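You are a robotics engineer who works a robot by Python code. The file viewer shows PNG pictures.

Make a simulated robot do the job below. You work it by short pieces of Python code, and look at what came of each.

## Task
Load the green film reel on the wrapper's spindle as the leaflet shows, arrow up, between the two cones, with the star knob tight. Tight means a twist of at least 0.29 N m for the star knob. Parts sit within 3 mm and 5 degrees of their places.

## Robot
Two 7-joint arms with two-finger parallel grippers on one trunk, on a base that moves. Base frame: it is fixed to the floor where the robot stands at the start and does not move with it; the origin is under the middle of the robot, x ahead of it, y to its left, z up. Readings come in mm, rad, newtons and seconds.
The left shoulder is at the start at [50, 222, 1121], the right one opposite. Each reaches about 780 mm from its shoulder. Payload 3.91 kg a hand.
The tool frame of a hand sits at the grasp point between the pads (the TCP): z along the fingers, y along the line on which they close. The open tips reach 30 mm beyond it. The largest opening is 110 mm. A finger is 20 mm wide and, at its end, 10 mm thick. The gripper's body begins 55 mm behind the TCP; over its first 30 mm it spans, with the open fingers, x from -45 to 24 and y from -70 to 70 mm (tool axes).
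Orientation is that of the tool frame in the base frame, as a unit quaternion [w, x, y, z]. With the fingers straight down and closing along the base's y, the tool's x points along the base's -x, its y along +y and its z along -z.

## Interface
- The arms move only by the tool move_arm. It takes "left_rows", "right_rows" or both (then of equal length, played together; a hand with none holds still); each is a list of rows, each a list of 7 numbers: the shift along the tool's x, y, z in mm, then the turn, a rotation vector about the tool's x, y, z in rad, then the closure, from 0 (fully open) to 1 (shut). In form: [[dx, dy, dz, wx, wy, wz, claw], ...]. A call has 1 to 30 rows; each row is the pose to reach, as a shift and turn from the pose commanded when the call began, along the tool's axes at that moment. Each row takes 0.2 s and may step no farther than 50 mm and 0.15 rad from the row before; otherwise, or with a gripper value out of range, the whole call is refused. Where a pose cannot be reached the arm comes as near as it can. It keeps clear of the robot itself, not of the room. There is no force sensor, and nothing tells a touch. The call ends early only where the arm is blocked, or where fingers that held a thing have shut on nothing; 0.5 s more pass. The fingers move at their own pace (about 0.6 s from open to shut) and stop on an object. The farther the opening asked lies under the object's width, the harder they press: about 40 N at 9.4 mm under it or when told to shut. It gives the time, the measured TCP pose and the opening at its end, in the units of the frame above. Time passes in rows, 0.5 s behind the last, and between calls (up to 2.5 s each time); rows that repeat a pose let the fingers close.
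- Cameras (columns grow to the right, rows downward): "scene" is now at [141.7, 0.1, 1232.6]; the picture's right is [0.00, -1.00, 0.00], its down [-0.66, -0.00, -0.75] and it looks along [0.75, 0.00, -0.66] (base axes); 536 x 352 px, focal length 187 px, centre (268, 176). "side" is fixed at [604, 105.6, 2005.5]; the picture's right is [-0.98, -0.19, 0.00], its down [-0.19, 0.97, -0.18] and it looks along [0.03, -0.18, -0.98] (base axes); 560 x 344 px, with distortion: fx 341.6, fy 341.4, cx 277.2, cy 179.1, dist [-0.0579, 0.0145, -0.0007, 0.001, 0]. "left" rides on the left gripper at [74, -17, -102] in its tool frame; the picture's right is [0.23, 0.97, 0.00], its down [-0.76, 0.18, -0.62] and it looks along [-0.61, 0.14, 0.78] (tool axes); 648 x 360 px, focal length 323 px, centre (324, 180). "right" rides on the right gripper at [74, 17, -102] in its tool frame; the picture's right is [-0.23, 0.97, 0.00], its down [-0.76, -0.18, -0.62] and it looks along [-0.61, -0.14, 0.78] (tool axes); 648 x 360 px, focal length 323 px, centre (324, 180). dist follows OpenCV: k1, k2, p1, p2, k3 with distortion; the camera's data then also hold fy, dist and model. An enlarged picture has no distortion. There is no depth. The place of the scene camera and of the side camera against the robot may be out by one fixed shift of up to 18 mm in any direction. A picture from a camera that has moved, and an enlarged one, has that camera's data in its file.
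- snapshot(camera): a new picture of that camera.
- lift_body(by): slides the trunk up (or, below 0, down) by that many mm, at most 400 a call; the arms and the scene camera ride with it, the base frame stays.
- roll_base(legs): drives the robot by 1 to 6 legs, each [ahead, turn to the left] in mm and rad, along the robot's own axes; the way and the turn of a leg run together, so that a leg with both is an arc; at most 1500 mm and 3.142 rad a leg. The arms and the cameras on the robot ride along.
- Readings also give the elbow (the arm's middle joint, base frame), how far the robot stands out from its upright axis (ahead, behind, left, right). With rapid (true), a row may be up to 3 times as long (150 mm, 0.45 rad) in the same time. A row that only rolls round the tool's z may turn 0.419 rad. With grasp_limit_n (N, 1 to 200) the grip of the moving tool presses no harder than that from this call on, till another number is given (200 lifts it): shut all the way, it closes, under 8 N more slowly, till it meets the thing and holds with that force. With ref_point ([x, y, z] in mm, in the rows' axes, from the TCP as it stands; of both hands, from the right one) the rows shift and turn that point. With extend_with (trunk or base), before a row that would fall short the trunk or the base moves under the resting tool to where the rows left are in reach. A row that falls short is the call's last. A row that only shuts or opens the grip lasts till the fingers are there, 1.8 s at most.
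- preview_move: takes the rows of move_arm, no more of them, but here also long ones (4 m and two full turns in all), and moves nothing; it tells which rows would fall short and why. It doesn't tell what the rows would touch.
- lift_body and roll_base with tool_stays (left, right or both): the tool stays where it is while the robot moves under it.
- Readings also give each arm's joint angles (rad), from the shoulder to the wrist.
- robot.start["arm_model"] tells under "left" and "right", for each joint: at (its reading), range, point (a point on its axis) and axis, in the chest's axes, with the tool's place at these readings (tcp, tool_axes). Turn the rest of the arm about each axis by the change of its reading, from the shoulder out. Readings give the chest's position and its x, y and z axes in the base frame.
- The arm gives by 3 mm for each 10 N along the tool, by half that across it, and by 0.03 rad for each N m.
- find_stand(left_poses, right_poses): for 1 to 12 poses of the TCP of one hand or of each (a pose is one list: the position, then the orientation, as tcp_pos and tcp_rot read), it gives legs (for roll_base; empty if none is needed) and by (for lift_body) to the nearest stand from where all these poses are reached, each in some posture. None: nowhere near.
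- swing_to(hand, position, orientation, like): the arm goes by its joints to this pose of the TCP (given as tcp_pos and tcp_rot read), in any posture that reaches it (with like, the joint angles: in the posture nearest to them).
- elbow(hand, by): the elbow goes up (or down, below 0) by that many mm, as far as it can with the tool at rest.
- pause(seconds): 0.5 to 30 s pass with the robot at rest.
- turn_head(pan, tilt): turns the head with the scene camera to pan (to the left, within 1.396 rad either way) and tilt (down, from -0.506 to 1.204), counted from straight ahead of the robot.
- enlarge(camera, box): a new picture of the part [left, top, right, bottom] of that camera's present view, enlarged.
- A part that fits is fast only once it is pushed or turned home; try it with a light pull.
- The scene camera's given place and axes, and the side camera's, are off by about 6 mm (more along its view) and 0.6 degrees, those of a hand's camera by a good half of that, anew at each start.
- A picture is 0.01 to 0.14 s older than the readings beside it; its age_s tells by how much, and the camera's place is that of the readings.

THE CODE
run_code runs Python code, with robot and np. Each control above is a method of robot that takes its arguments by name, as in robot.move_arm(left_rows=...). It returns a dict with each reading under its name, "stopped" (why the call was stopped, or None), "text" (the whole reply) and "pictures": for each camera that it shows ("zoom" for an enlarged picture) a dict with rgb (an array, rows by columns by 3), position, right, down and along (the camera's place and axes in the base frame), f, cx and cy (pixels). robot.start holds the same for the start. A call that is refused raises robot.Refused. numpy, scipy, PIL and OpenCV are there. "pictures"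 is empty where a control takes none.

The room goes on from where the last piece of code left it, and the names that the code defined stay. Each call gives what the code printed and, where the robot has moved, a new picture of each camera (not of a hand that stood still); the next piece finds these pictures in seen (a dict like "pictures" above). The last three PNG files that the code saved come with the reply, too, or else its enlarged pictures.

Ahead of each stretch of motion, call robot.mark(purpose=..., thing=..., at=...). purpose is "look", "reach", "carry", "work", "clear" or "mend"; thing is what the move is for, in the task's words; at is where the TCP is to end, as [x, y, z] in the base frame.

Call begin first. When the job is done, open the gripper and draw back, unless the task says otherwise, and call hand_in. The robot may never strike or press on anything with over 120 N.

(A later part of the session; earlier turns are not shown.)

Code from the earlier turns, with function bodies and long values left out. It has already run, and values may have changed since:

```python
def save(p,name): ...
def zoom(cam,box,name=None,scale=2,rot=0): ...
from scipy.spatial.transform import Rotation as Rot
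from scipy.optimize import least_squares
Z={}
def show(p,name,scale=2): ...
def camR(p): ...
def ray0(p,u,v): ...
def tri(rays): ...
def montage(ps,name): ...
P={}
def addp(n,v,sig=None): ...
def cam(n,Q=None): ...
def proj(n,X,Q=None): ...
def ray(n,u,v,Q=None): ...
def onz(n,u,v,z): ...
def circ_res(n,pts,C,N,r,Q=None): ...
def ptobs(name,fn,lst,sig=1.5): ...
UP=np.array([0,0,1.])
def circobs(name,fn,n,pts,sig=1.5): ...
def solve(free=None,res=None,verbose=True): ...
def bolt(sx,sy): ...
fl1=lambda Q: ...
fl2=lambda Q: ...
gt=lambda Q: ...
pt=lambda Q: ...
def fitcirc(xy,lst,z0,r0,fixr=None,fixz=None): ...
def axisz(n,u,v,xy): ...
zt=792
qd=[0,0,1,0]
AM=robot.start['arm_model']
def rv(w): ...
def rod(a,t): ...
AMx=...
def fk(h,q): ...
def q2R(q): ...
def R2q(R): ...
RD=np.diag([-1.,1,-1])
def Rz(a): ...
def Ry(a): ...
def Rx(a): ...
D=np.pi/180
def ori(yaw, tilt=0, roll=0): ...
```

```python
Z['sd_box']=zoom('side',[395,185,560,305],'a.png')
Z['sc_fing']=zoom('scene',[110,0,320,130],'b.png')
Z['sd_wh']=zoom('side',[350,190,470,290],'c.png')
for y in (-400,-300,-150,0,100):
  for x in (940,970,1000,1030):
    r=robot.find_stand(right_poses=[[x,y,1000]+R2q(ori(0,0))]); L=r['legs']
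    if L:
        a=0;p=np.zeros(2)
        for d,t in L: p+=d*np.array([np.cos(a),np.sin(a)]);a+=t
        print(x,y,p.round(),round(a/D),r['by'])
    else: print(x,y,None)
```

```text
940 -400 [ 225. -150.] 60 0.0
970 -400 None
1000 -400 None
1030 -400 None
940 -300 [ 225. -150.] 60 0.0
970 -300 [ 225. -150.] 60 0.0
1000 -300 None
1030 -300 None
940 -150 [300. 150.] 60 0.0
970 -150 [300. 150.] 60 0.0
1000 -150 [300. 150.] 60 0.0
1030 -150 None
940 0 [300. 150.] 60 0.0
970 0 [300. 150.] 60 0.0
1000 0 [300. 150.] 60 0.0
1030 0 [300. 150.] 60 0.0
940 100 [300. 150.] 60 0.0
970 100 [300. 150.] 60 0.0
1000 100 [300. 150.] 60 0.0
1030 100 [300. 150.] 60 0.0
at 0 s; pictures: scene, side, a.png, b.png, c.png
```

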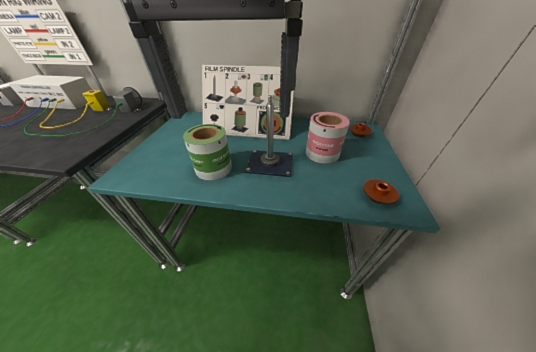

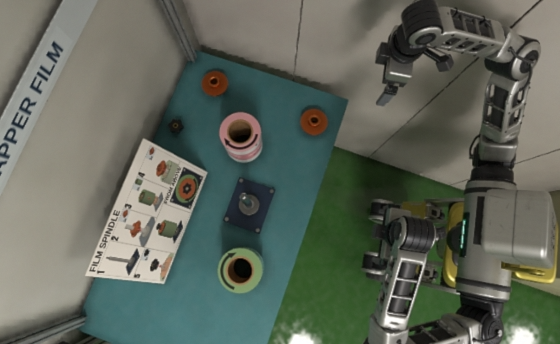

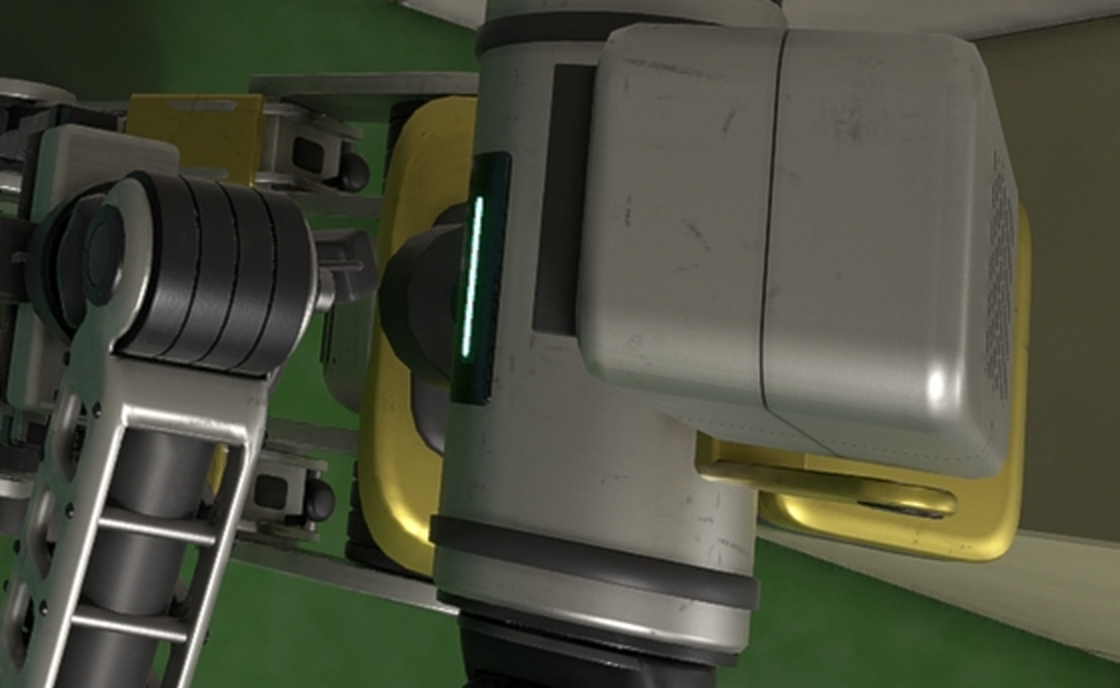

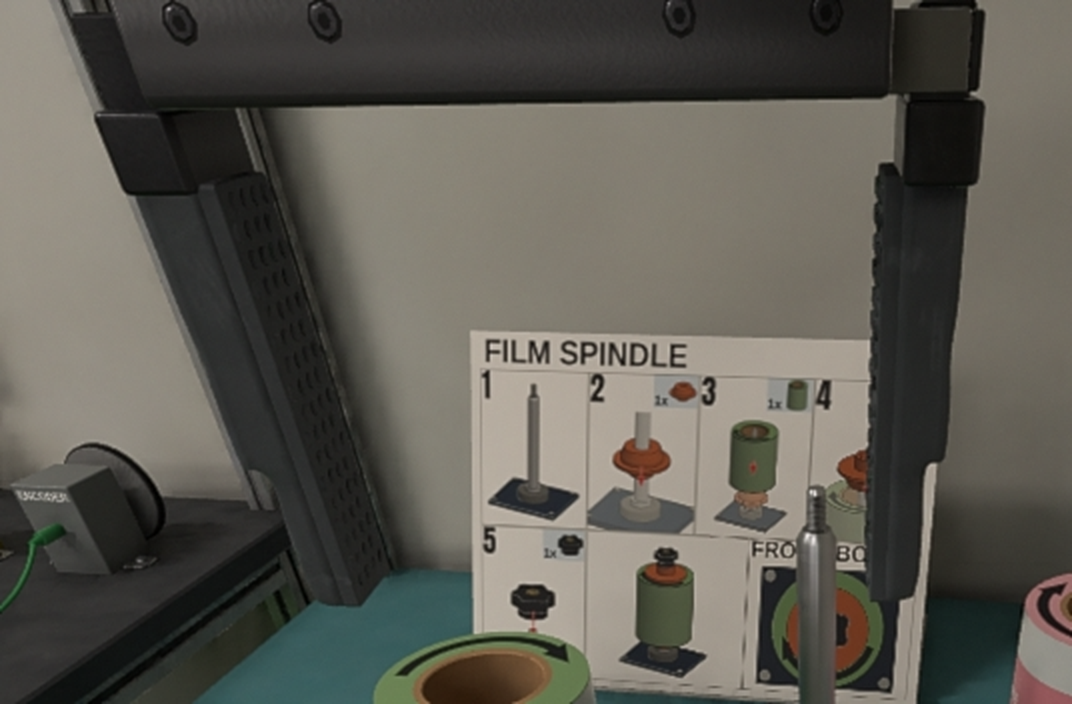

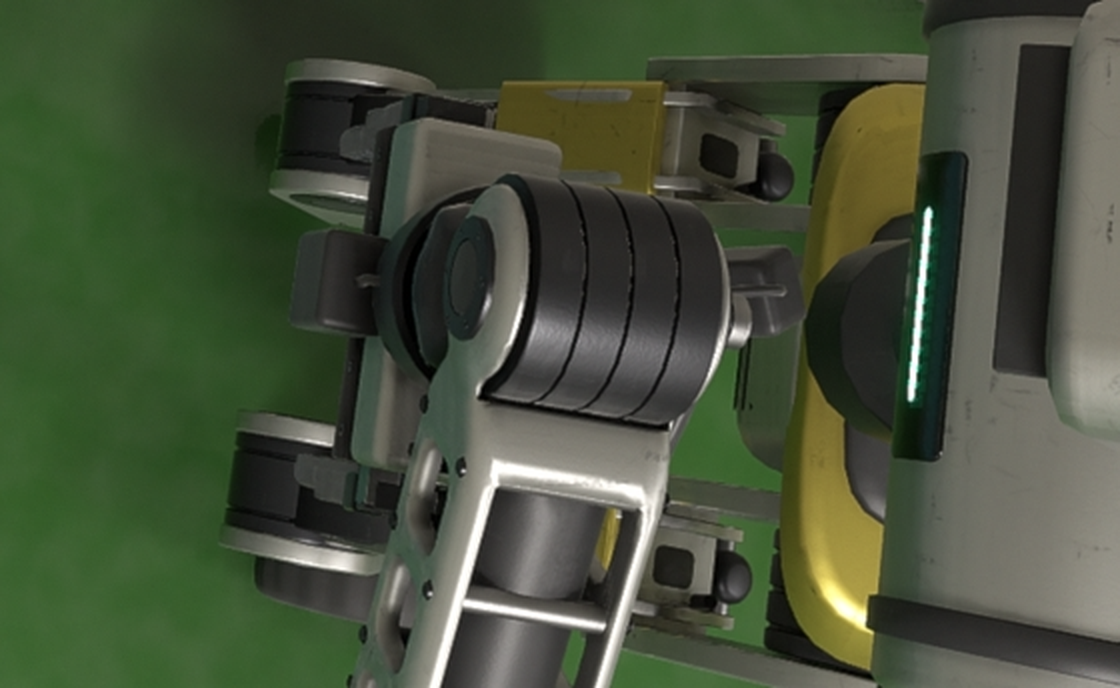

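```python
for z in (650,700,750,800,850,900):
    print(z,[onz('sd_box',u,v,z)[:2].round() for u,v in [(440,97),(425,576),(384,210),(360,420),(990,562),(1027,300),(470,73),(455,614),(378,295)]])
for z in (300,400,500,600,700):
    print(z,[onz('sd_wh',u,v,z)[:2].round() for u,v in [(320,59),(330,572),(280,130),(228,490),(648,58),(625,640),(600,83),(775,178),(733,578)]])
def onplane(n,u,v,p0,N):
    o,d=ray(n,u,v); return o+d*((np.array(p0)-o)@N)/(d@N)
t=np.array(robot.start['left_tcp_pos'])
for uv in [(872,600),(912,598),(925,465),(944,460),(966,190),(880,165),(980,183),(984,97),(890,97),(360,605),(310,598),(200,185),(500,103)]:
    print(uv,(onplane('sc_fing',*uv,t-[9,0,0],np.array([1.,0,0]))-t).round(1))
```

```text
650 [array([-102., -185.]), array([-125.,  150.]), array([-71., -96.]), array([-69.,  53.]), array([-510.,   65.]), array([-528., -121.]), array([-122., -207.]), array([-148.,  171.]), array([-73., -35.])]
700 [array([ -77., -174.]), array([-98., 148.]), array([-46., -89.]), array([-45.,  55.]), array([-469.,   66.]), array([-486., -113.]), array([ -96., -195.]), array([-120.,  168.]), array([-48., -30.])]
750 [array([ -51., -163.]), array([-72., 146.]), array([-22., -81.]), array([-20.,  57.]), array([-428.,   68.]), array([-445., -104.]), array([ -69., -183.]), array([-93., 166.]), array([-24., -25.])]
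800 [array([ -25., -153.]), array([-45., 145.]), array([  3., -74.]), array([ 4., 59.]), array([-387.,   69.]), array([-403.,  -96.]), array([ -43., -172.]), array([-66., 163.]), array([  1., -20.])]
850 [array([   0., -142.]), array([-19., 143.]), array([ 27., -66.]), array([28., 61.]), array([-347.,   71.]), array([-362.,  -88.]), array([ -16., -160.]), array([-38., 161.]), array([ 26., -15.])]
900 [array([  26., -131.]), array([  8., 141.]), array([ 52., -59.]), array([53., 63.]), array([-306.,   72.]), array([-320.,  -79.]), array([  10., -149.]), array([-11., 158.]), array([50., -9.])]
300 [array([ 132., -198.]), array([ 72., 168.]), array([ 153., -140.]), array([153., 125.]), array([-109., -246.]), array([-142.,  174.]), array([ -76., -221.]), array([-212., -176.]), array([-213.,  116.])]
400 [array([ 159., -180.]), array([103., 164.]), array([ 179., -125.]), array([178., 124.]), array([ -68., -226.]), array([-99., 170.]), array([ -37., -202.]), array([-165., -159.]), array([-166.,  115.])]
500 [array([ 186., -162.]), array([133., 160.]), array([ 205., -111.]), array([204., 123.]), array([ -27., -205.]), array([-56., 165.]), array([   2., -182.]), array([-118., -143.]), array([-118.,  115.])]
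600 [array([ 213., -145.]), array([164., 156.]), array([230., -97.]), array([230., 121.]), array([  14., -184.]), array([-12., 161.]), array([  42., -163.]), array([ -70., -126.]), array([-71., 114.])]
700 [array([ 240., -127.]), array([194., 153.]), array([256., -82.]), array([256., 120.]), array([  56., -164.]), array([ 31., 157.]), array([  81., -144.]), array([ -23., -109.]), array([-24., 113.])]
(872, 600) [ -9.  -57.5 -24.4]
(912, 598) [ -9.  -65.9 -24. ]
(925, 465) [ -9.  -66.7   2.9]
(944, 460) [ -9.  -70.3   3.8]
(966, 190) [ -9.  -70.2  45.7]
(880, 165) [ -9.  -56.1  49.1]
(980, 183) [ -9.  -72.4  46.6]
(984, 97) [ -9.  -71.8  57.3]
(890, 97) [ -9.  -57.3  57.5]
(360, 605) [ -9.   52.1 -24.8]
(310, 598) [ -9.   62.2 -23.1]
(200, 185) [-9.  54.6 47.6]
(500, 103) [-9.   3.3 57.4]
at 0 s; pictures: none, as the robot has not moved
```

```python
def chest(st): return np.array([st[0],st[1],st[3]],float),Rz(st[2]*D)
def fkw(h,q,st):
    c,Rc=chest(st);p,R,pts,axs=fk(h,q);return c+Rc@p,Rc@R,c+pts@Rc.T,axs@Rc.T
def ik(h,p,R,st,q0,it=60,bias=0.15):
    q=np.array(q0,float);rng=AMx[h]['rng']
    for i in range(it):
        pp,RR,pts,axs=fkw(h,q,st)
        e=np.r_[(p-pp)/300,Rot.from_matrix(R@RR.T).as_rotvec()]
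        J=np.vstack([np.cross(axs,pp-pts).T/300,axs.T])
        Ji=J.T@np.linalg.inv(J@J.T+1e-4*np.eye(6))
        g=np.clip(rng[:,0]+.4-q,0,None)-np.clip(q-rng[:,1]+.4,0,None)
        dq=Ji@e+(np.eye(7)-Ji@J)@g*(bias if i<it-4 else 0)
        q=np.clip(q+dq*min(1,.3/max(abs(dq).max(),1e-9)),rng[:,0],rng[:,1])
    return q,np.linalg.norm(e)*300
from scipy.spatial.transform import Slerp
def interp(p0,R0,p1,R1,s): return np.array(p0)+(np.array(p1)-p0)*s,R0@rv(Rot.from_matrix(R0.T@R1).as_rotvec()*s)
def track(h,q,st,way,n=8):
    p0,R0,_,_=fkw(h,q,st)
    for nm,p,R in way:
        p=np.array(p,float);mm=9;me=0
        for s in np.linspace(0,1,n+1)[1:]:
            q,e=ik(h,*interp(p0,R0,p,R,s),st,q,it=14);rng=AMx[h]['rng'];mm=min(mm,np.minimum(q-rng[:,0],rng[:,1]-q).min());me=max(me,e)
        pts=fkw(h,q,st)[2]
        print(h,nm,q.round(2),'err',round(me,1),'margin',round(mm,2),'elbow',pts[3].round(),'wrist',pts[5].round())
        p0,R0=p,R
    return q
def sols(h,p,R,st,N=40):
    rs=np.random.RandomState(0);rng=AMx[h]['rng'];out=[]
    for i in range(N):
        q,e=ik(h,np.array(p,float),R,st,rs.uniform(rng[:,0],rng[:,1]),it=50)
        if e<1: out.append(q)
    out.sort(key=lambda q:(np.sign(q[5]),q[1]))
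    for q in out: print(q.round(2),fkw(h,q,st)[2][3].round())
    return out
stA=(250,20,25,1221)
o=sols('right',[533,-341,960],ori(-20),stA)
print()
o=sols('left',[692,2,1000],ori(-15,60,180),stA)
```

```text
[ 1.21  0.08  1.79  2.43 -1.2  -1.72 -1.73] [ 656.  -83. 1114.]
[ 1.25  0.09  1.8   2.43 -1.21 -1.68 -1.75] [ 661.  -83. 1124.]
[ 1.26  0.09  1.8   2.43 -1.22 -1.67 -1.75] [ 662.  -84. 1127.]
[ 1.33  0.11  1.82  2.43 -1.24 -1.61 -1.77] [ 668.  -86. 1146.]
[ 1.72  0.23  1.93  2.43 -1.36 -1.2  -1.89] [ 682. -118. 1257.]
[-0.99  0.45  1.16  2.43  1.13 -1.88  0.56] [ 258. -382. 1071.]
[-0.99  0.45  1.16  2.43  1.13 -1.88  0.56] [ 258. -383. 1071.]
[-0.99  0.45  1.16  2.43  1.13 -1.88  0.57] [ 258. -383. 1072.]
[-0.99  0.45  1.16  2.43  1.13 -1.87  0.57] [ 258. -383. 1072.]
[ 2.96  0.67  1.87  2.43  2.79 -0.02 -0.2 ] [ 515. -322. 1438.]
[ 2.96  0.67  1.87  2.43  2.64 -0.02 -0.05] [ 514. -323. 1438.]
[ 2.97  0.67  1.87  2.43  2.49 -0.02  0.1 ] [ 514. -323. 1437.]
[-0.17  2.47 -1.27  2.43  2.48 -0.02  0.1 ] [ 514. -323. 1437.]
[-0.17  2.47 -1.27  2.43  2.49 -0.02  0.1 ] [ 514. -323. 1437.]
[1.2  0.08 1.78 2.43 1.95 1.73 1.41] [ 655.  -83. 1111.]
[1.29 0.1  1.81 2.43 1.91 1.65 1.38] [ 664.  -84. 1134.]
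[1.3  0.1  1.82 2.43 1.91 1.64 1.38] [ 666.  -85. 1138.]
[1.47 0.15 1.87 2.43 1.85 1.47 1.32] [ 678.  -94. 1186.]
[1.51 0.16 1.88 2.43 1.84 1.43 1.31] [ 680.  -97. 1197.]
[-0.99  0.45  1.16  2.43 -2.01  1.88 -2.58] [ 259. -382. 1071.]
[-1.    0.45  1.16  2.43 -2.01  1.87 -2.57] [ 258. -384. 1073.]
[2.64 0.58 1.94 2.43 1.54 0.28 1.14] [ 574. -271. 1427.]
[2.79 0.62 1.91 2.43 1.45 0.14 1.18] [ 548. -295. 1435.]
[ 1.11  2.4  -1.75  2.43 -1.73  1.   -2.31] [ 311. -434. 1309.]
[ 1.28  2.43 -1.81  2.43 -1.76  1.13 -2.34] [ 292. -437. 1277.]
[ 0.    2.43 -1.33  2.43 -1.47  0.16 -2.27] [ 482. -347. 1434.]
[-0.19  2.47 -1.27  2.43 -0.02  0.02  2.62] [ 517. -321. 1438.]
[-0.2   2.48 -1.27  2.43  0.38  0.02  2.21] [ 519. -319. 1437.]
[-0.21  2.48 -1.26  2.43  0.68  0.03  1.92] [ 520. -318. 1437.]
[ 1.74  2.54 -1.93  2.43 -1.86  1.5  -2.43] [ 258. -424. 1175.]

[ 1.76 -0.26 -2.13  1.75  0.37 -1.01 -1.11] [ 495.  276. 1263.]
[ 0.49 -0.18 -1.13  1.75 -0.15 -1.19 -2.57] [362. 240. 969.]
[ 0.5  -0.17 -1.13  1.75 -0.14 -1.19 -2.56] [363. 241. 970.]
[ 0.51 -0.17 -1.14  1.75 -0.14 -1.2  -2.55] [364. 243. 971.]
[ 0.64 -0.12 -1.24  1.75 -0.08 -1.21 -2.39] [387. 270. 989.]
[ 0.72 -0.09 -1.31  1.75 -0.04 -1.22 -2.29] [ 401.  285. 1004.]
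[ 0.77 -0.08 -1.35  1.75 -0.02 -1.22 -2.24] [ 409.  292. 1013.]
[ 0.91 -0.06 -1.46  1.75  0.05 -1.22 -2.09] [ 430.  309. 1041.]
[ 1.03 -0.05 -1.56  1.75  0.1  -1.21 -1.96] [ 446.  318. 1068.]
[ 1.06 -0.05 -1.58  1.75  0.11 -1.2  -1.92] [ 450.  320. 1076.]
[ 1.81 -0.3  -2.17  1.75 -2.75  0.99  2.1 ] [ 494.  265. 1277.]
[ 1.47 -0.12 -1.92  1.75 -2.86  1.12  1.68] [ 489.  315. 1186.]
at 0 s; pictures: none, as the robot has not moved
```

```python
def relrow(p0,R0,p,R,c): return [float(x) for x in np.r_[R0.T@(np.array(p,float)-p0),Rot.from_matrix(R0.T@R).as_rotvec(),c]]
p0=np.array(robot.start['right_tcp_pos']);R0=q2R(robot.start['right_tcp_rot'])
for tgt,R in [([333,-371,850],RD),([533,-341,850],RD),([450,-341,850],RD)]:
    r=robot.preview_move(right_rows=[relrow(p0,R0,tgt,R,0)])
    print({k:v for k,v in r.items() if k!='pictures'})
import inspect
print([m for m in dir(robot) if not m.startswith('_')])
```

```text
{'stopped': None, 'text': 'every row is in reach', 'every row is in reach': ''}
{'stopped': None, 'text': 'right hand would fall short: row 1 (row 1: joint 1, 2 at its end (1 is at the shoulder); short by 9.0 mm and 0.0 rad; another posture of the arm reaches the last pose; with extend_with the robot looks for a place from which the rows are in reach)', 'right hand would fall short': 'row 1 (row 1: joint 1, 2 at its end (1 is at the shoulder); short by 9.0 mm and 0.0 rad; another posture of the arm reaches the last pose; with extend_with the robot looks for a place from which the rows are in reach)'}
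{'stopped': None, 'text': 'every row is in reach', 'every row is in reach': ''}
['Refused', 'start']
at 0 s; pictures: scene, side
```

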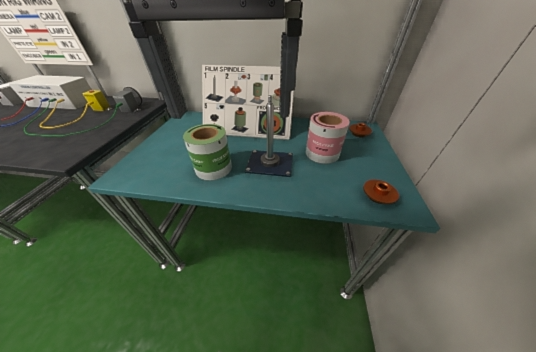

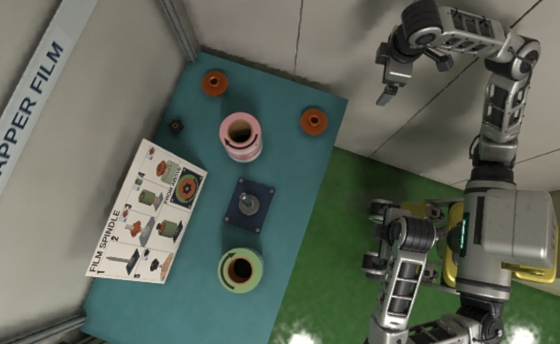

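```python
stA=(240,55,13,1221)
def unit(v): v=np.array(v,float); return v/np.linalg.norm(v)
def frame(z,x):
    z=unit(z);x=np.array(x,float);x=unit(x-z*(x@z));return np.array([x,np.cross(z,x),z]).T
TH=35*D
def left_grip(H,a,psi,off=10):
    dn=unit(np.array([0,0,-1.])-a*(-a[2])); rad=rod(a,psi*D)@dn
    z=rad*np.cos(TH)-a*np.sin(TH); R=frame(z,-a); return np.array(H)-z*off,R
qL0=np.array(robot.start['left_joint angles']);qR0=np.array(robot.start['right_joint angles'])
H=np.array([620,130,1170.]); 
for yaw in (13,):
  for qs in ([0.1,0.9,1.4,2.1,0.9,-1.3,0],):
    q,e=ik('right',np.array([533,-341,900.]),ori(yaw),stA,qs); print(q.round(2),e,fkw('right',q,stA)[2][3].round())
    Rh=rod(Rz(5*D)@[1,0,0],90*D)@ori(yaw); a=Rh[:,2]; print(a)
    qq=track('right',q,stA,[('pick',[533,-341,850],ori(yaw)),('lift',[550,-320,930],ori(yaw)),('H',H-a*35,Rh),('back',H-a*135,Rh)])
    for s in np.linspace(0,1,7):
        p,R,pts,_=fkw('right',qR0+(q-qR0)*s,stA); print(round(s,2),p.round(),R[:,2].round(2),pts[3].round())
print('flipped')
qq=track('right',qR0,stA,[('hover',[533,-341,900],ori(13)),('pick',[533,-341,850],ori(13)),('lift',[550,-320,930],ori(13)),('H',H-a*35,Rh),('back',H-a*135,Rh)])
for psi in (-20,-40):
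    pl,Rl=left_grip(H,a,psi); print(Rl[:,2],Rl[:,0])
    Rp=ori(-15,55)
    q=track('left',qL0,stA,[('pre',pl-Rl[:,2]*90,Rl),('H',pl,Rl),('above',[694,2,1110],Rp),('down',[694,2,855],Rp),('back',[620,22,910],Rp),('reel above',[630,235,1010],ori(-28+90)),('reel',[630,235,940],ori(62)),('reel up',[656,24,1210],ori(62))])
```

```text
[-0.81  0.75  0.74  2.2   1.   -1.69  0.  ] 2.9661807669797415e-13 [ 249. -389. 1067.]
[-0.087  0.996  0.   ]
right pick [-0.76  0.69  0.6   2.1   0.88 -1.59 -0.05] err 0.0 margin 0.33 elbow [ 246. -375. 1048.] wrist [ 533. -341. 1040.]
right lift [-0.82  0.89  0.75  2.25  1.11 -1.71  0.16] err 0.0 margin 0.27 elbow [ 278. -411. 1090.] wrist [ 550. -320. 1120.]
right H [ 0.5   0.71 -0.44  2.16  1.92 -0.79  0.7 ] err 0.0 margin 0.22 elbow [ 504. -305. 1027.] wrist [ 640.  -94. 1170.]
right back [ 0.23  0.88 -0.06  2.14  2.26 -0.99  0.48] err 0.0 margin 0.34 elbow [ 451. -358. 1039.] wrist [ 648. -194. 1170.]
0.0 [ 712. -152. 1392.] [-0.  0. -1.] [ 484. -272. 1451.]
0.17 [ 729. -242. 1300.] [-0.06 -0.01 -1.  ] [ 490. -342. 1392.]
0.33 [ 719. -308. 1199.] [-0.11 -0.02 -0.99] [ 474. -397. 1321.]
0.5 [ 687. -350. 1099.] [-0.13 -0.02 -0.99] [ 438. -430. 1245.]
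0.67 [ 640. -366. 1011.] [-0.12 -0.01 -0.99] [ 385. -441. 1172.]
0.83 [ 586. -360.  944.] [-0.07  0.   -1.  ] [ 319. -427. 1111.]
1.0 [ 533. -341.  900.] [-0.  0. -1.] [ 249. -389. 1067.]
flipped
right hover [-0.85  0.78  0.74  2.2   1.02 -1.65  0.03] err 3.0 margin 0.0 elbow [ 250. -396. 1078.] wrist [ 533. -341. 1090.]
right pick [-0.76  0.69  0.6   2.1   0.88 -1.59 -0.05] err 0.0 margin 0.32 elbow [ 246. -375. 1048.] wrist [ 533. -341. 1040.]
right lift [-0.82  0.89  0.75  2.25  1.11 -1.71  0.16] err 0.0 margin 0.27 elbow [ 278. -411. 1090.] wrist [ 550. -320. 1120.]
right H [ 0.5   0.71 -0.44  2.16  1.92 -0.79  0.7 ] err 0.0 margin 0.22 elbow [ 504. -305. 1027.] wrist [ 640.  -94. 1170.]
right back [ 0.23  0.88 -0.06  2.14  2.26 -0.99  0.48] err 0.0 margin 0.34 elbow [ 451. -358. 1039.] wrist [ 648. -194. 1170.]
[ 0.329 -0.547 -0.77 ] [-0.124 -0.833  0.539]
left pre [ 2.01  0.83 -1.43  2.07 -1.13  1.12 -0.49] err 0.0 margin 0.15 elbow [ 382.  527. 1314.] wrist [ 525.  289. 1393.]
left H [ 1.9   0.66 -1.57  2.06 -1.37  0.94 -0.37] err 0.0 margin 0.43 elbow [ 429.  498. 1301.] wrist [ 554.  239. 1324.]
left above [ 2.06 -0.1  -1.97  1.83 -2.28  1.03 -1.29] err 0.0 margin 0.3 elbow [ 506.  295. 1353.] wrist [ 544.   42. 1219.]
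left down [ 1.4  -0.27 -2.35  1.45 -2.86  1.01 -1.01] err 11.6 margin 0.0 elbow [ 529.  254. 1159.] wrist [544.  42. 964.]
left back [ 1.54 -0.19 -2.28  1.88 -2.86  1.3  -0.96] err 9.3 margin 0.0 elbow [ 536.  278. 1199.] wrist [ 470.   62. 1019.]
left reel above [ 1.72  0.51 -1.82  1.8  -1.48  1.37 -1.02] err 0.0 margin 0.15 elbow [ 470.  468. 1256.] wrist [ 630.  235. 1200.]
left reel [ 1.59  0.48 -1.9   1.76 -1.61  1.25 -1.01] err 0.0 margin 0.65 elbow [ 477.  462. 1221.] wrist [ 630.  235. 1130.]
left reel up [ 2.04 -0.19 -1.57  1.08 -1.12  1.71 -0.98] err 0.0 margin 0.21 elbow [ 506.  266. 1352.] wrist [ 656.   24. 1400.]
[ 0.575 -0.526 -0.628] [-0.296 -0.848  0.439]
left pre [ 1.91  0.95 -1.34  2.39 -1.55  1.   -0.32] err 0.0 margin 0.12 elbow [ 358.  548. 1289.] wrist [ 453.  282. 1352.]
left H [ 1.78  0.72 -1.49  2.28 -1.9   0.93 -0.18] err 0.0 margin 0.13 elbow [ 424.  511. 1272.] wrist [ 505.  235. 1296.]
left above [ 2.03 -0.09 -1.94  1.83 -2.29  1.05 -1.32] err 0.0 margin 0.28 elbow [ 509.  300. 1345.] wrist [ 544.   42. 1219.]
left down [ 1.4  -0.27 -2.35  1.45 -2.86  1.01 -1.01] err 11.6 margin 0.0 elbow [ 529.  254. 1159.] wrist [544.  42. 964.]
left back [ 1.54 -0.19 -2.28  1.88 -2.86  1.3  -0.96] err 9.3 margin 0.0 elbow [ 536.  278. 1199.] wrist [ 470.   62. 1019.]
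left reel above [ 1.72  0.51 -1.82  1.8  -1.48  1.37 -1.02] err 0.0 margin 0.15 elbow [ 470.  468. 1256.] wrist [ 630.  235. 1200.]
left reel [ 1.59  0.48 -1.9   1.76 -1.61  1.25 -1.01] err 0.0 margin 0.65 elbow [ 477.  462. 1221.] wrist [ 630.  235. 1130.]
left reel up [ 2.04 -0.19 -1.57  1.08 -1.12  1.71 -0.98] err 0.0 margin 0.21 elbow [ 506.  266. 1352.] wrist [ 656.   24. 1400.]
at 0 s; pictures: none, as the robot has not moved
```

```python
stA=(230,53,13,1121)
H=np.array([595,140,1130.]); yaw=13
Rh=rod(Rz(5*D)@[1,0,0],90*D)@ori(yaw); a=Rh[:,2]
qq=track('right',qR0,stA,[('hover0',[560,-320,1000],ori(13)),('hover',[533,-341,900],ori(13)),('pick',[533,-341,850],ori(13)),('lift',[550,-320,930],ori(13)),('H',H-a*35,Rh),('back',H-a*135,Rh)])
for psi,yw in ((-15,-30),):
    pl,Rl=left_grip(H,a,psi); print(Rl[:,2],Rl[:,0])
    Rp=ori(yw,55)
    q=track('left',qL0,stA,[('pre',pl-Rl[:,2]*70,Rl),('H',pl,Rl),('above',[694,2,1110],Rp),('mid',[694,2,1000],Rp),('down',[694,2,855],Rp),('back',[640,32,910],Rp),('reel above',[630,235,1010],ori(-28+90)),('reel',[630,235,940],ori(62)),('reel up',[656,24,1210],ori(62))])
```

```text
right hover0 [ 0.88  2.09 -0.84  2.23  1.89 -1.45  0.24] err 0.0 margin 0.1 elbow [ 296. -432. 1218.] wrist [ 560. -320. 1190.]
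right hover [ 0.83  2.12 -1.24  2.28  1.65 -1.1   0.21] err 0.0 margin 0.23 elbow [ 292. -431. 1220.] wrist [ 533. -341. 1090.]
right pick [ 0.78  2.02 -1.36  2.25  1.5  -0.97  0.28] err 0.0 margin 0.23 elbow [ 317. -438. 1204.] wrist [ 533. -341. 1040.]
right lift [ 0.86  2.07 -1.09  2.29  1.71 -1.24  0.28] err 0.0 margin 0.22 elbow [ 301. -435. 1211.] wrist [ 550. -320. 1120.]
right H [ 1.06  0.99 -0.95  2.23  2.24 -0.42  0.7 ] err 0.0 margin 0.21 elbow [ 539. -349. 1044.] wrist [ 615.  -84. 1130.]
right back [ 0.53  1.2  -0.35  2.22  2.57 -0.72  0.42] err 0.0 margin 0.27 elbow [ 463. -403. 1032.] wrist [ 623. -184. 1130.]
[ 0.261 -0.553 -0.791] [-0.076 -0.829  0.554]
left pre [ 2.13  0.77 -1.45  1.91 -0.94  1.24 -0.53] err 0.0 margin 0.14 elbow [ 372.  513. 1243.] wrist [ 525.  289. 1344.]
left H [ 2.05  0.68 -1.53  1.97 -1.08  1.07 -0.46] err 0.0 margin 0.54 elbow [ 401.  496. 1234.] wrist [ 543.  251. 1288.]
left above [ 2.1   0.11 -1.75  1.78 -2.    0.84 -1.86] err 0.0 margin 0.51 elbow [ 478.  352. 1268.] wrist [ 559.   80. 1219.]
left mid [ 1.88  0.07 -1.89  1.84 -2.4   0.85 -1.62] err 0.0 margin 0.46 elbow [ 507.  347. 1205.] wrist [ 559.   80. 1109.]
left down [ 1.52  0.01 -2.05  1.7  -2.84  0.84 -1.46] err 0.0 margin 0.02 elbow [ 521.  334. 1096.] wrist [559.  80. 964.]
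left back [ 1.64  0.15 -2.    2.04 -2.78  1.01 -1.45] err 0.0 margin 0.02 elbow [ 512.  375. 1134.] wrist [ 505.  110. 1019.]
left reel above [ 1.82  0.51 -1.62  1.72 -1.35  1.61 -1.07] err 0.0 margin 0.28 elbow [ 455.  464. 1185.] wrist [ 630.  235. 1200.]
left reel [ 1.7   0.52 -1.7   1.76 -1.47  1.48 -1.05] err 0.0 margin 0.42 elbow [ 460.  467. 1153.] wrist [ 630.  235. 1130.]
left reel up [ 2.26 -0.36 -1.65  0.6  -0.92  1.91 -1.24] err 0.0 margin 0.04 elbow [ 461.  209. 1293.] wrist [ 656.   24. 1400.]
at 0 s; pictures: none, as the robot has not moved
```

```python
def boxpts(lo,hi,n=6):
    g=np.meshgrid(*[np.linspace(l,h,n) for l,h in zip(lo,hi)]); return np.stack([x.ravel() for x in g],1)
def handpts(h,gap=110):
    s=-1 if h=='left' else 1
    cyl=np.array([[50*np.cos(t),50*np.sin(t),z] for t in np.linspace(0,6.28,24) for z in np.linspace(-235,-110,10)])
    return np.vstack([boxpts([-45,-72,-110],[24,72,-55],10),boxpts([-65,-20,-130],[-30,20,-75]),boxpts([58,s*17-22,-135],[108,s*17+22,-88]),cyl,
      boxpts([-10,gap/2,-55],[10,gap/2+15,30]),boxpts([-10,-gap/2-15,-55],[10,-gap/2,30])])
def cyld(X,xy,r,ztop):
    dr=np.linalg.norm(X[:,:2]-xy,axis=1)-r; dz=X[:,2]-ztop
    return np.where((dr<0)&(dz<0),np.maximum(dr,dz),np.hypot(np.clip(dr,0,None),np.clip(dz,0,None))).min()
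def swivel(h,p,R,st,q,n=12,step=.15):
    out=[]
    old=AMx[h]['rng'].copy(); AMx[h]['rng']=old*0+[-9,9]
    for sg in (-1,1):
        qq=ik(h,p,R,st,q)[0];prev=None
        for i in range(n):
            pp,RR,pts,axs=fkw(h,qq,st);J=np.vstack([np.cross(axs,pp-pts).T/300,axs.T]);nv=np.linalg.svd(J)[2][-1]
            nv*=sg*np.sign(nv[0]) if prev is None else np.sign(nv@prev);prev=nv
            out.append((pts[3][2],qq,pts[3]));qq=ik(h,p,R,st,qq+nv*step,it=8)[0]
    AMx[h]['rng']=old; return sorted(out,key=lambda x:x[0])
for th in (35,40):
  for yw in (-30,-40,-50):
    R=ori(yw,90-th);p=np.r_[P['sp'],849]-R[:,2]*10;X=p+handpts('left')@R.T
    print(th,yw,'reel',round(cyld(X,P['green'],67,938)),'table',round(X[:,2].min()-792),'spindle',round(cyld(X,P['sp'],12,1046)),
     [(round(z),round(q[1],2),round(q[4],2)) for z,q,e in swivel('left',p,R,stA,[1.52,0.01,-2.05,1.7,-2.84,0.84,-1.46],4,.3)].__repr__().replace('np.float64',''))
```

```text
35 -30 reel 33 table 25 spindle 17 [(978, (0.13), (-2.89)), (1017, (0.12), (-2.86)), (1057, (0.08), (-2.85)), (1096, (0.01), (-2.84)), (1096, (0.01), (-2.84)), (1133, (-0.07), (-2.85)), (1165, (-0.16), (-2.88)), (1192, (-0.27), (-2.91))]
35 -40 reel 19 table 25 spindle 17 [(1000, (0.18), (-2.74)), (1037, (0.16), (-2.77)), (1072, (0.12), (-2.81)), (1105, (0.06), (-2.87)), (1105, (0.06), (-2.87)), (1135, (-0.01), (-2.94)), (1161, (-0.08), (-3.03)), (1184, (-0.17), (-3.12))]
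35 -50 reel 5 table 25 spindle 17 [(1037, (0.2), (-2.56)), (1067, (0.17), (-2.64)), (1092, (0.13), (-2.75)), (1115, (0.09), (-2.88)), (1115, (0.09), (-2.88)), (1134, (0.04), (-3.02)), (1151, (-0.01), (-3.17)), (1168, (-0.06), (-3.31))]
40 -30 reel 33 table 36 spindle 10 [(993, (0.11), (-2.74)), (1034, (0.09), (-2.7)), (1075, (0.05), (-2.68)), (1114, (-0.02), (-2.67)), (1114, (-0.02), (-2.67)), (1150, (-0.1), (-2.68)), (1181, (-0.19), (-2.71)), (1204, (-0.29), (-2.76))]
40 -40 reel 21 table 36 spindle 10 [(1018, (0.15), (-2.59)), (1056, (0.13), (-2.59)), (1093, (0.08), (-2.62)), (1127, (0.02), (-2.67)), (1127, (0.02), (-2.67)), (1155, (-0.05), (-2.74)), (1179, (-0.13), (-2.84)), (1198, (-0.21), (-2.96))]
40 -50 reel 12 table 36 spindle 10 [(1059, (0.17), (-2.39)), (1092, (0.12), (-2.45)), (1120, (0.08), (-2.54)), (1142, (0.03), (-2.67)), (1142, (0.03), (-2.67)), (1159, (-0.02), (-2.81)), (1173, (-0.07), (-2.97)), (1185, (-0.12), (-3.13))]
at 0 s; pictures: none, as the robot has not moved
```

```python
LAST={}
def rep(r,keys=None):
    LAST.update({k:v for k,v in r.items() if k!='pictures'}); print(r['text']); return r
robot.mark(purpose='reach',thing='cone',at=[695,-163,1291])
r=rep(robot.roll_base(legs=[[0,30*D],[258,-22*D]]))
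```

```text
clock: 3.6
left_tcp_pos: [569.8, 176.9, 1177.6]
left_tcp_rot: [0.001, -0.072, 0.997, -0.001]
left_finger_gap: 109.9
left_joint angles: [1.953, 0.333, -1.171, 1.695, -1.103, 2.011, -1.597]
left_elbow: [507.9, 427.6, 1234.3]
right_tcp_pos: [694.2, -161.2, 1292.1]
right_tcp_rot: [0.001, -0.071, 0.997, 0.0]
right_finger_gap: 110.0
right_joint angles: [-0.407, 2.56, 0.782, 1.108, 2.37, -1.993, 0.314]
right_elbow: [459.4, -264.6, 1351.4]
trunk travel left (down, up): [-363.0, 119.0]
robot x, y, heading: [242.1, 84.1, 0.145]
stands out: [458.0, 293.0, 367.0, 445.0]
chest position: [241.9, 83.7, 1120.4]
chest axes: [[0.9897, 0.1432, -0.0003], [-0.1432, 0.9897, 0.0], [0.0003, 0.0001, 1.0]]
head pan, tilt: [0.0, 0.728]
at 4 s; pictures: scene, right, left, side
```

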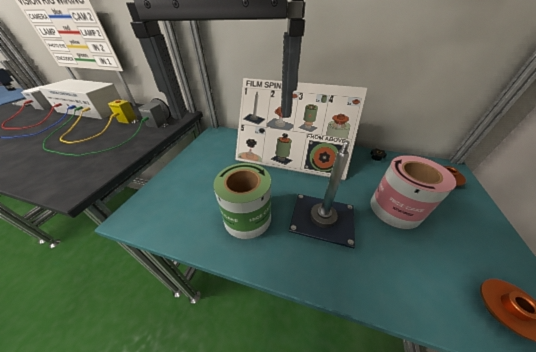

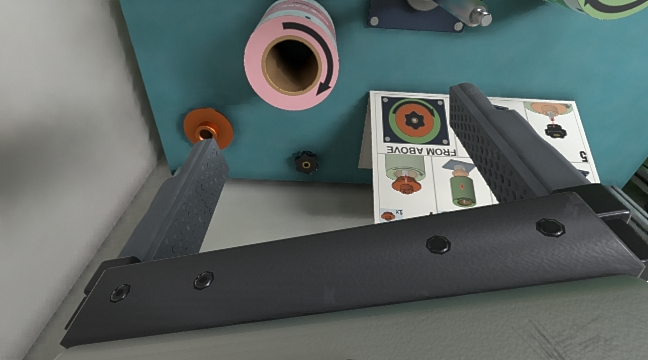

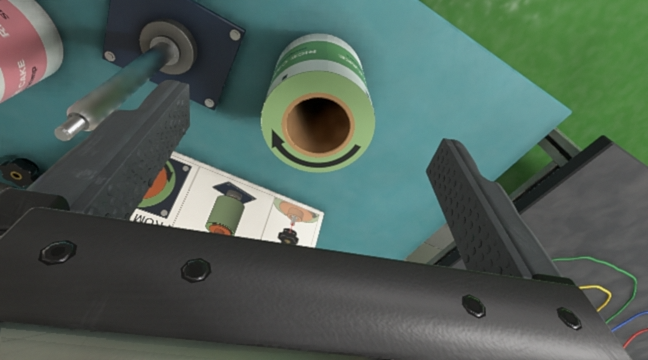

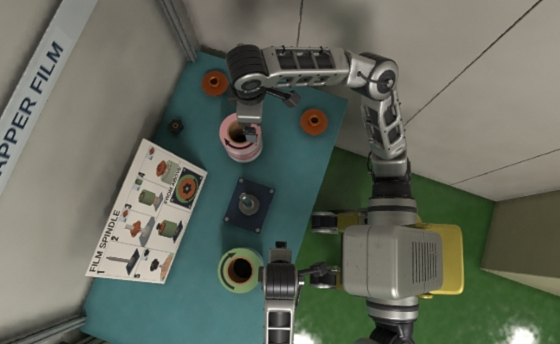

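```python
CAMN={'sc':'scene','sd':'side','l':'left','r':'right'}
def grab(n,box,name=None,grp=None):
    Z[n]=zoom(CAMN[n.split('_')[0]],box,name)
    if grp:
        Z[n]['grp']=grp
        if grp not in P: addp(grp,np.zeros(6),[.7,.7,.7,.0015,.0015,.0015])
for n in list(Z):
    c=n.split('_')[0]
    if c!='sd':
        Z[n]['grp']='g0'+c
        if 'g0'+c not in P: addp('g0'+c,np.zeros(6),[.7,.7,.7,.0015,.0015,.0015])
grab('sc_1plate',[255,135,420,250],'a.png','g1sc')
grab('l_1plate',[0,0,270,150],'b.png','g1l')
grab('l_1green',[210,60,430,180],'c.png','g1l')
```

```text
at 4 s; pictures: a.png, b.png, c.png
```

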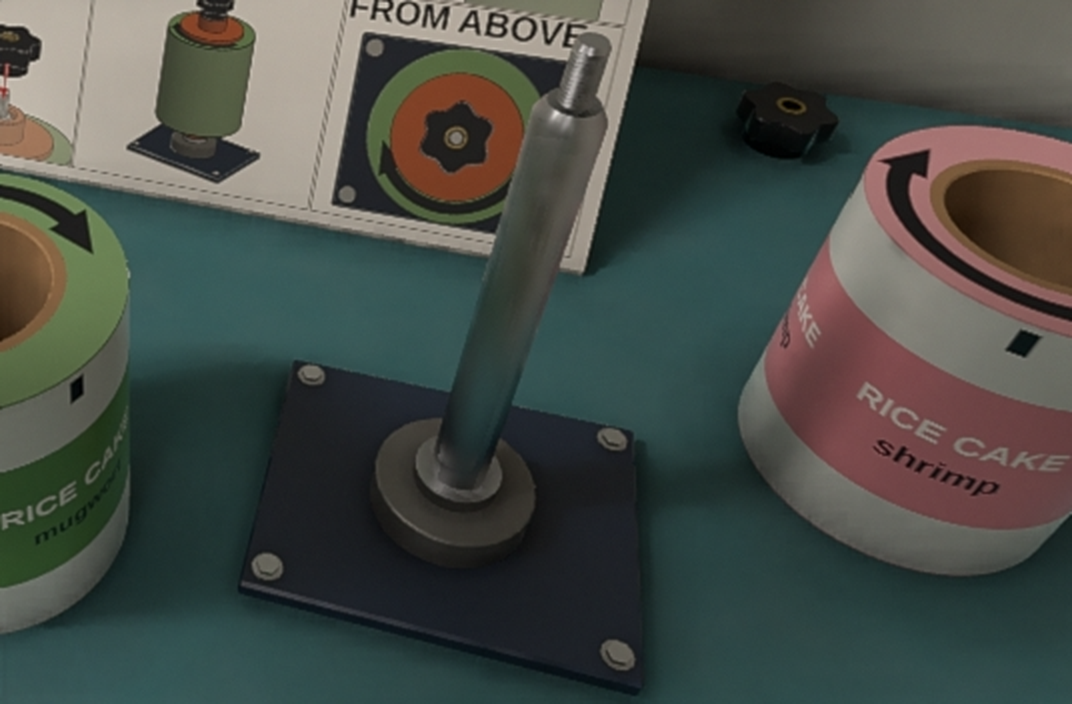

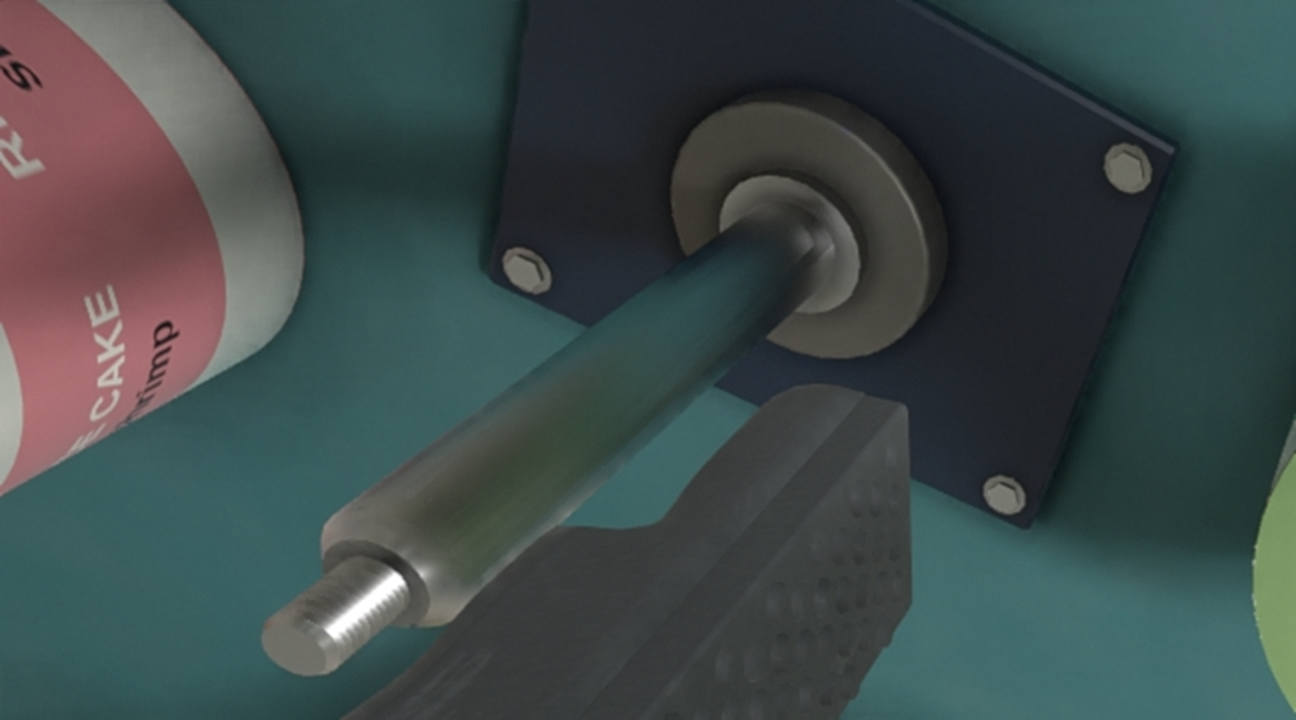

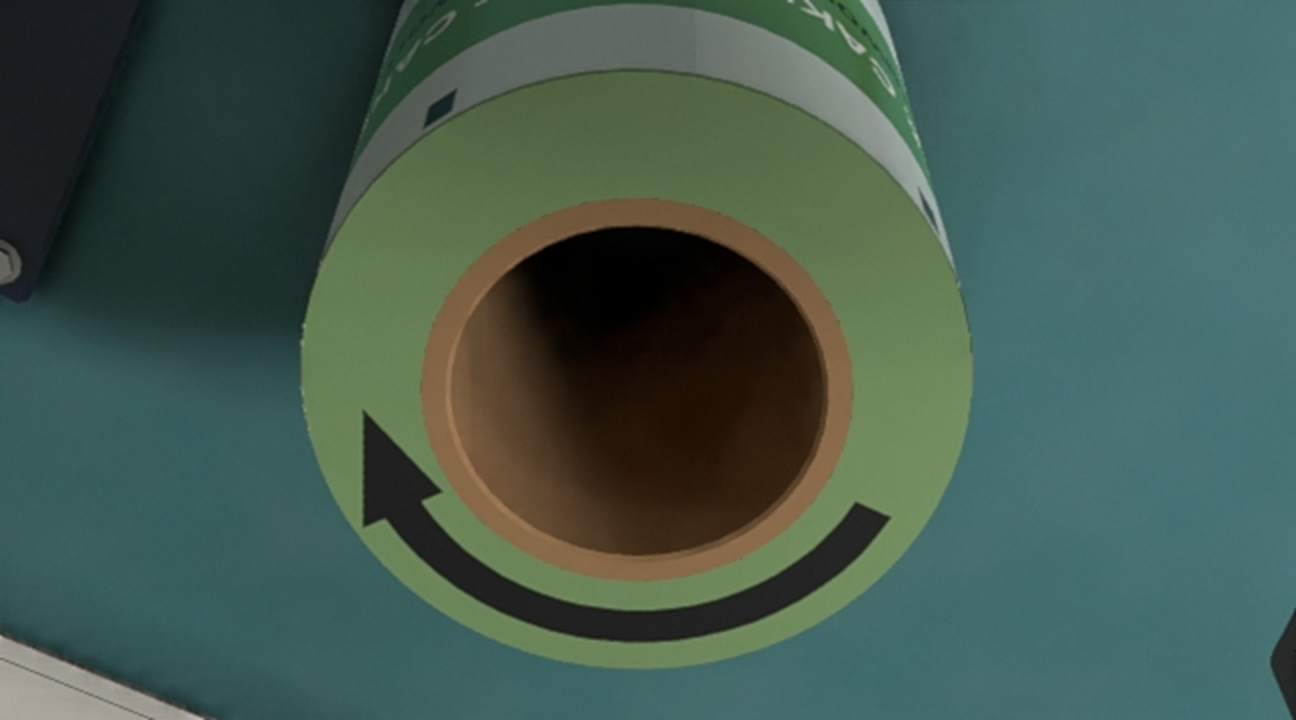

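```python
grab('r_1plate',[270,0,500,128],'a.png','g1r')
grab('r_1cone',[175,95,335,185],'b.png','g1r')
grab('sc_1cone',[446,272,536,342],'c.png','g1sc')
```

```text
at 4 s; pictures: a.png, b.png, c.png
```

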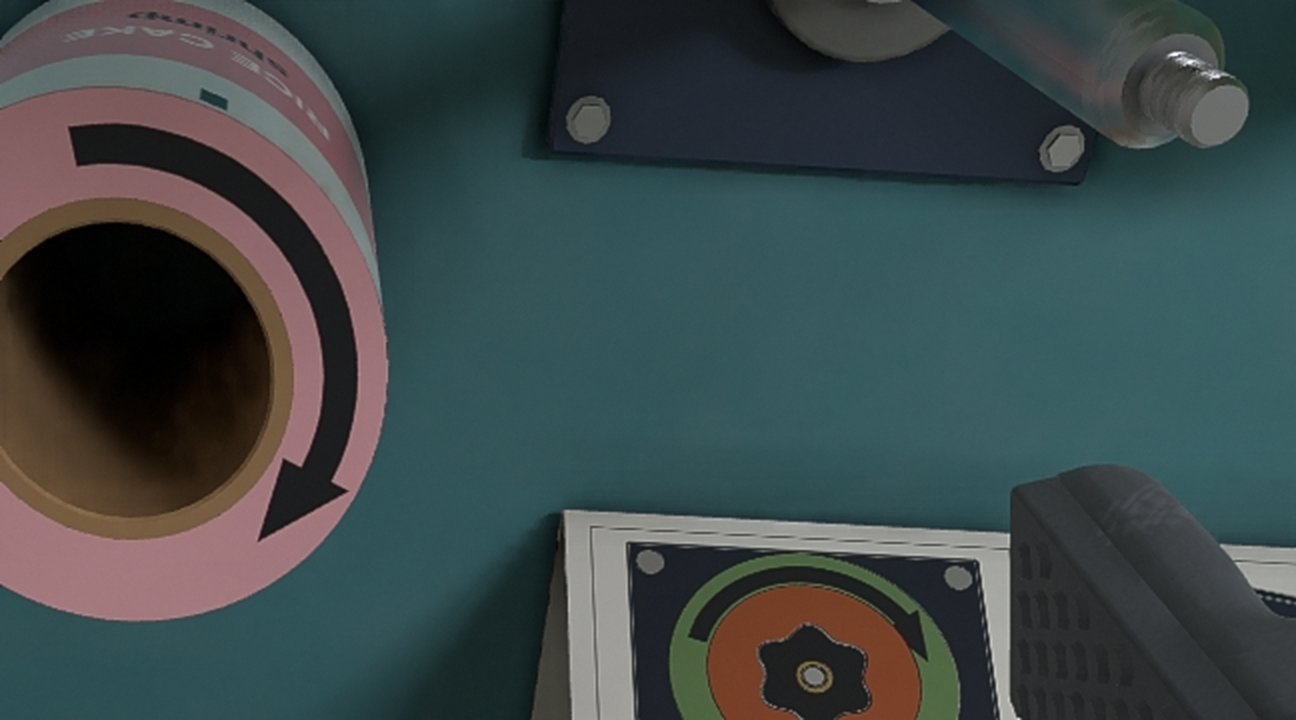

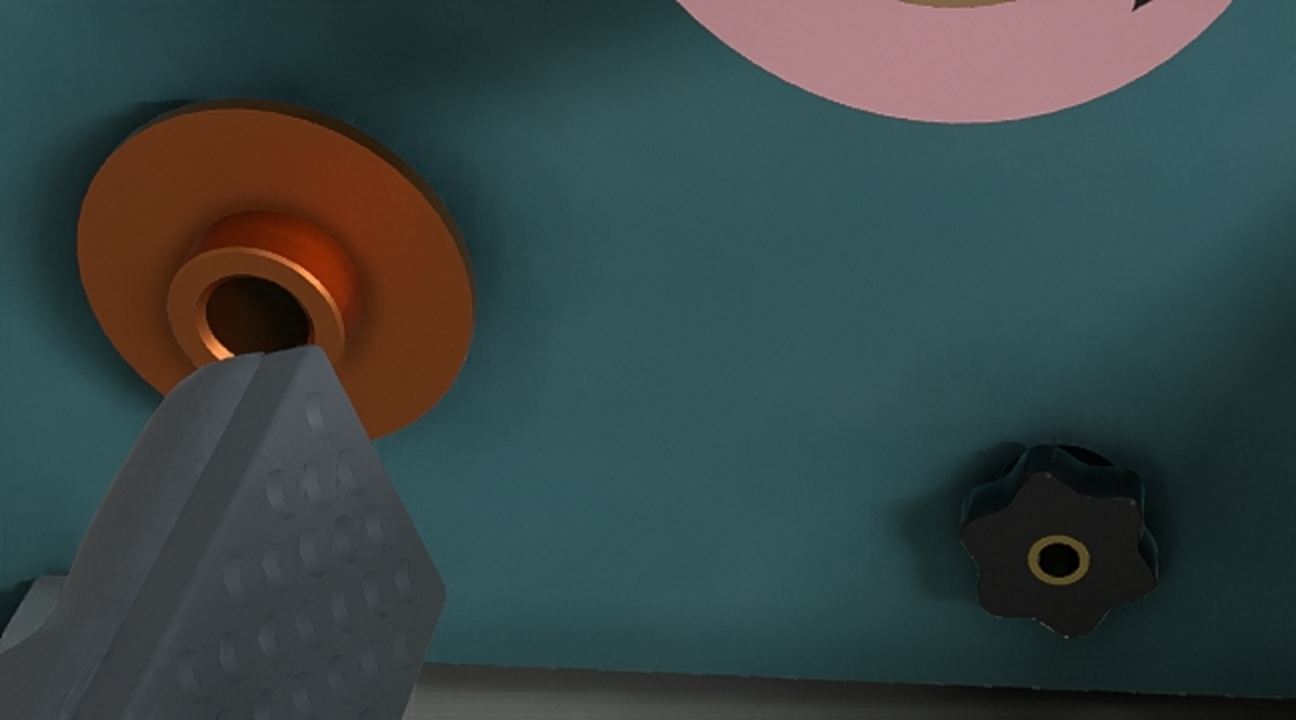

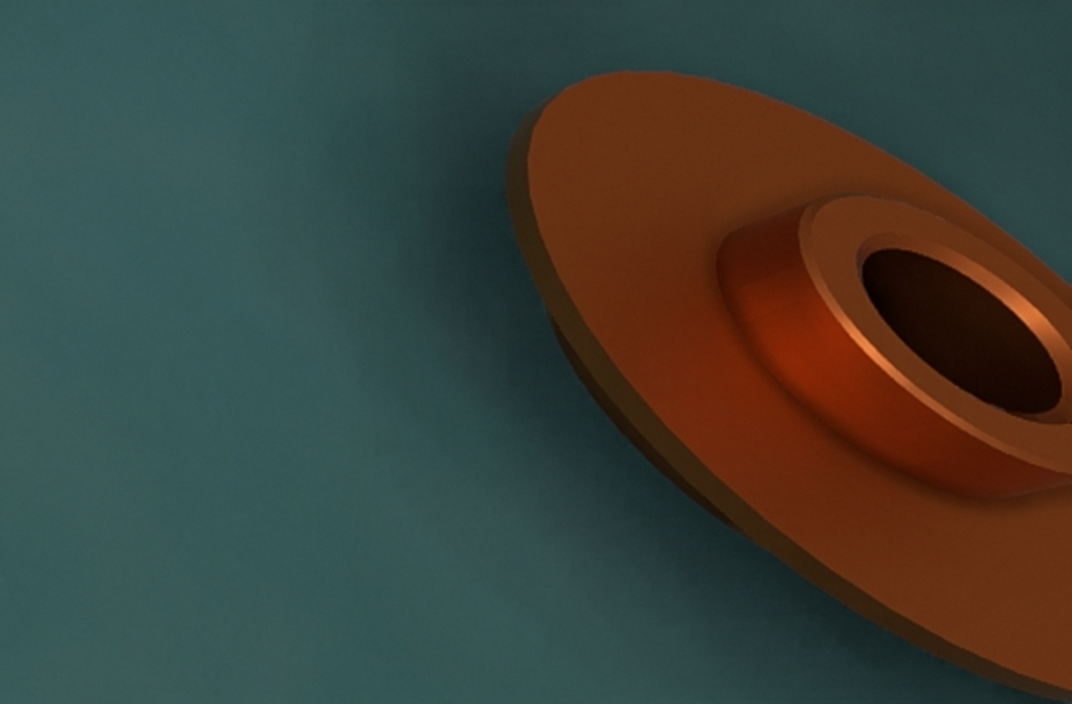

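```python
grab('sc_1knob',[335,130,415,182],'a.png','g1sc')
grab('sc_1green',[185,160,305,240],'b.png','g1sc')
grab('sd_1body',[280,190,480,320],'c.png')
```

```text
at 4 s; pictures: a.png, b.png, c.png
```

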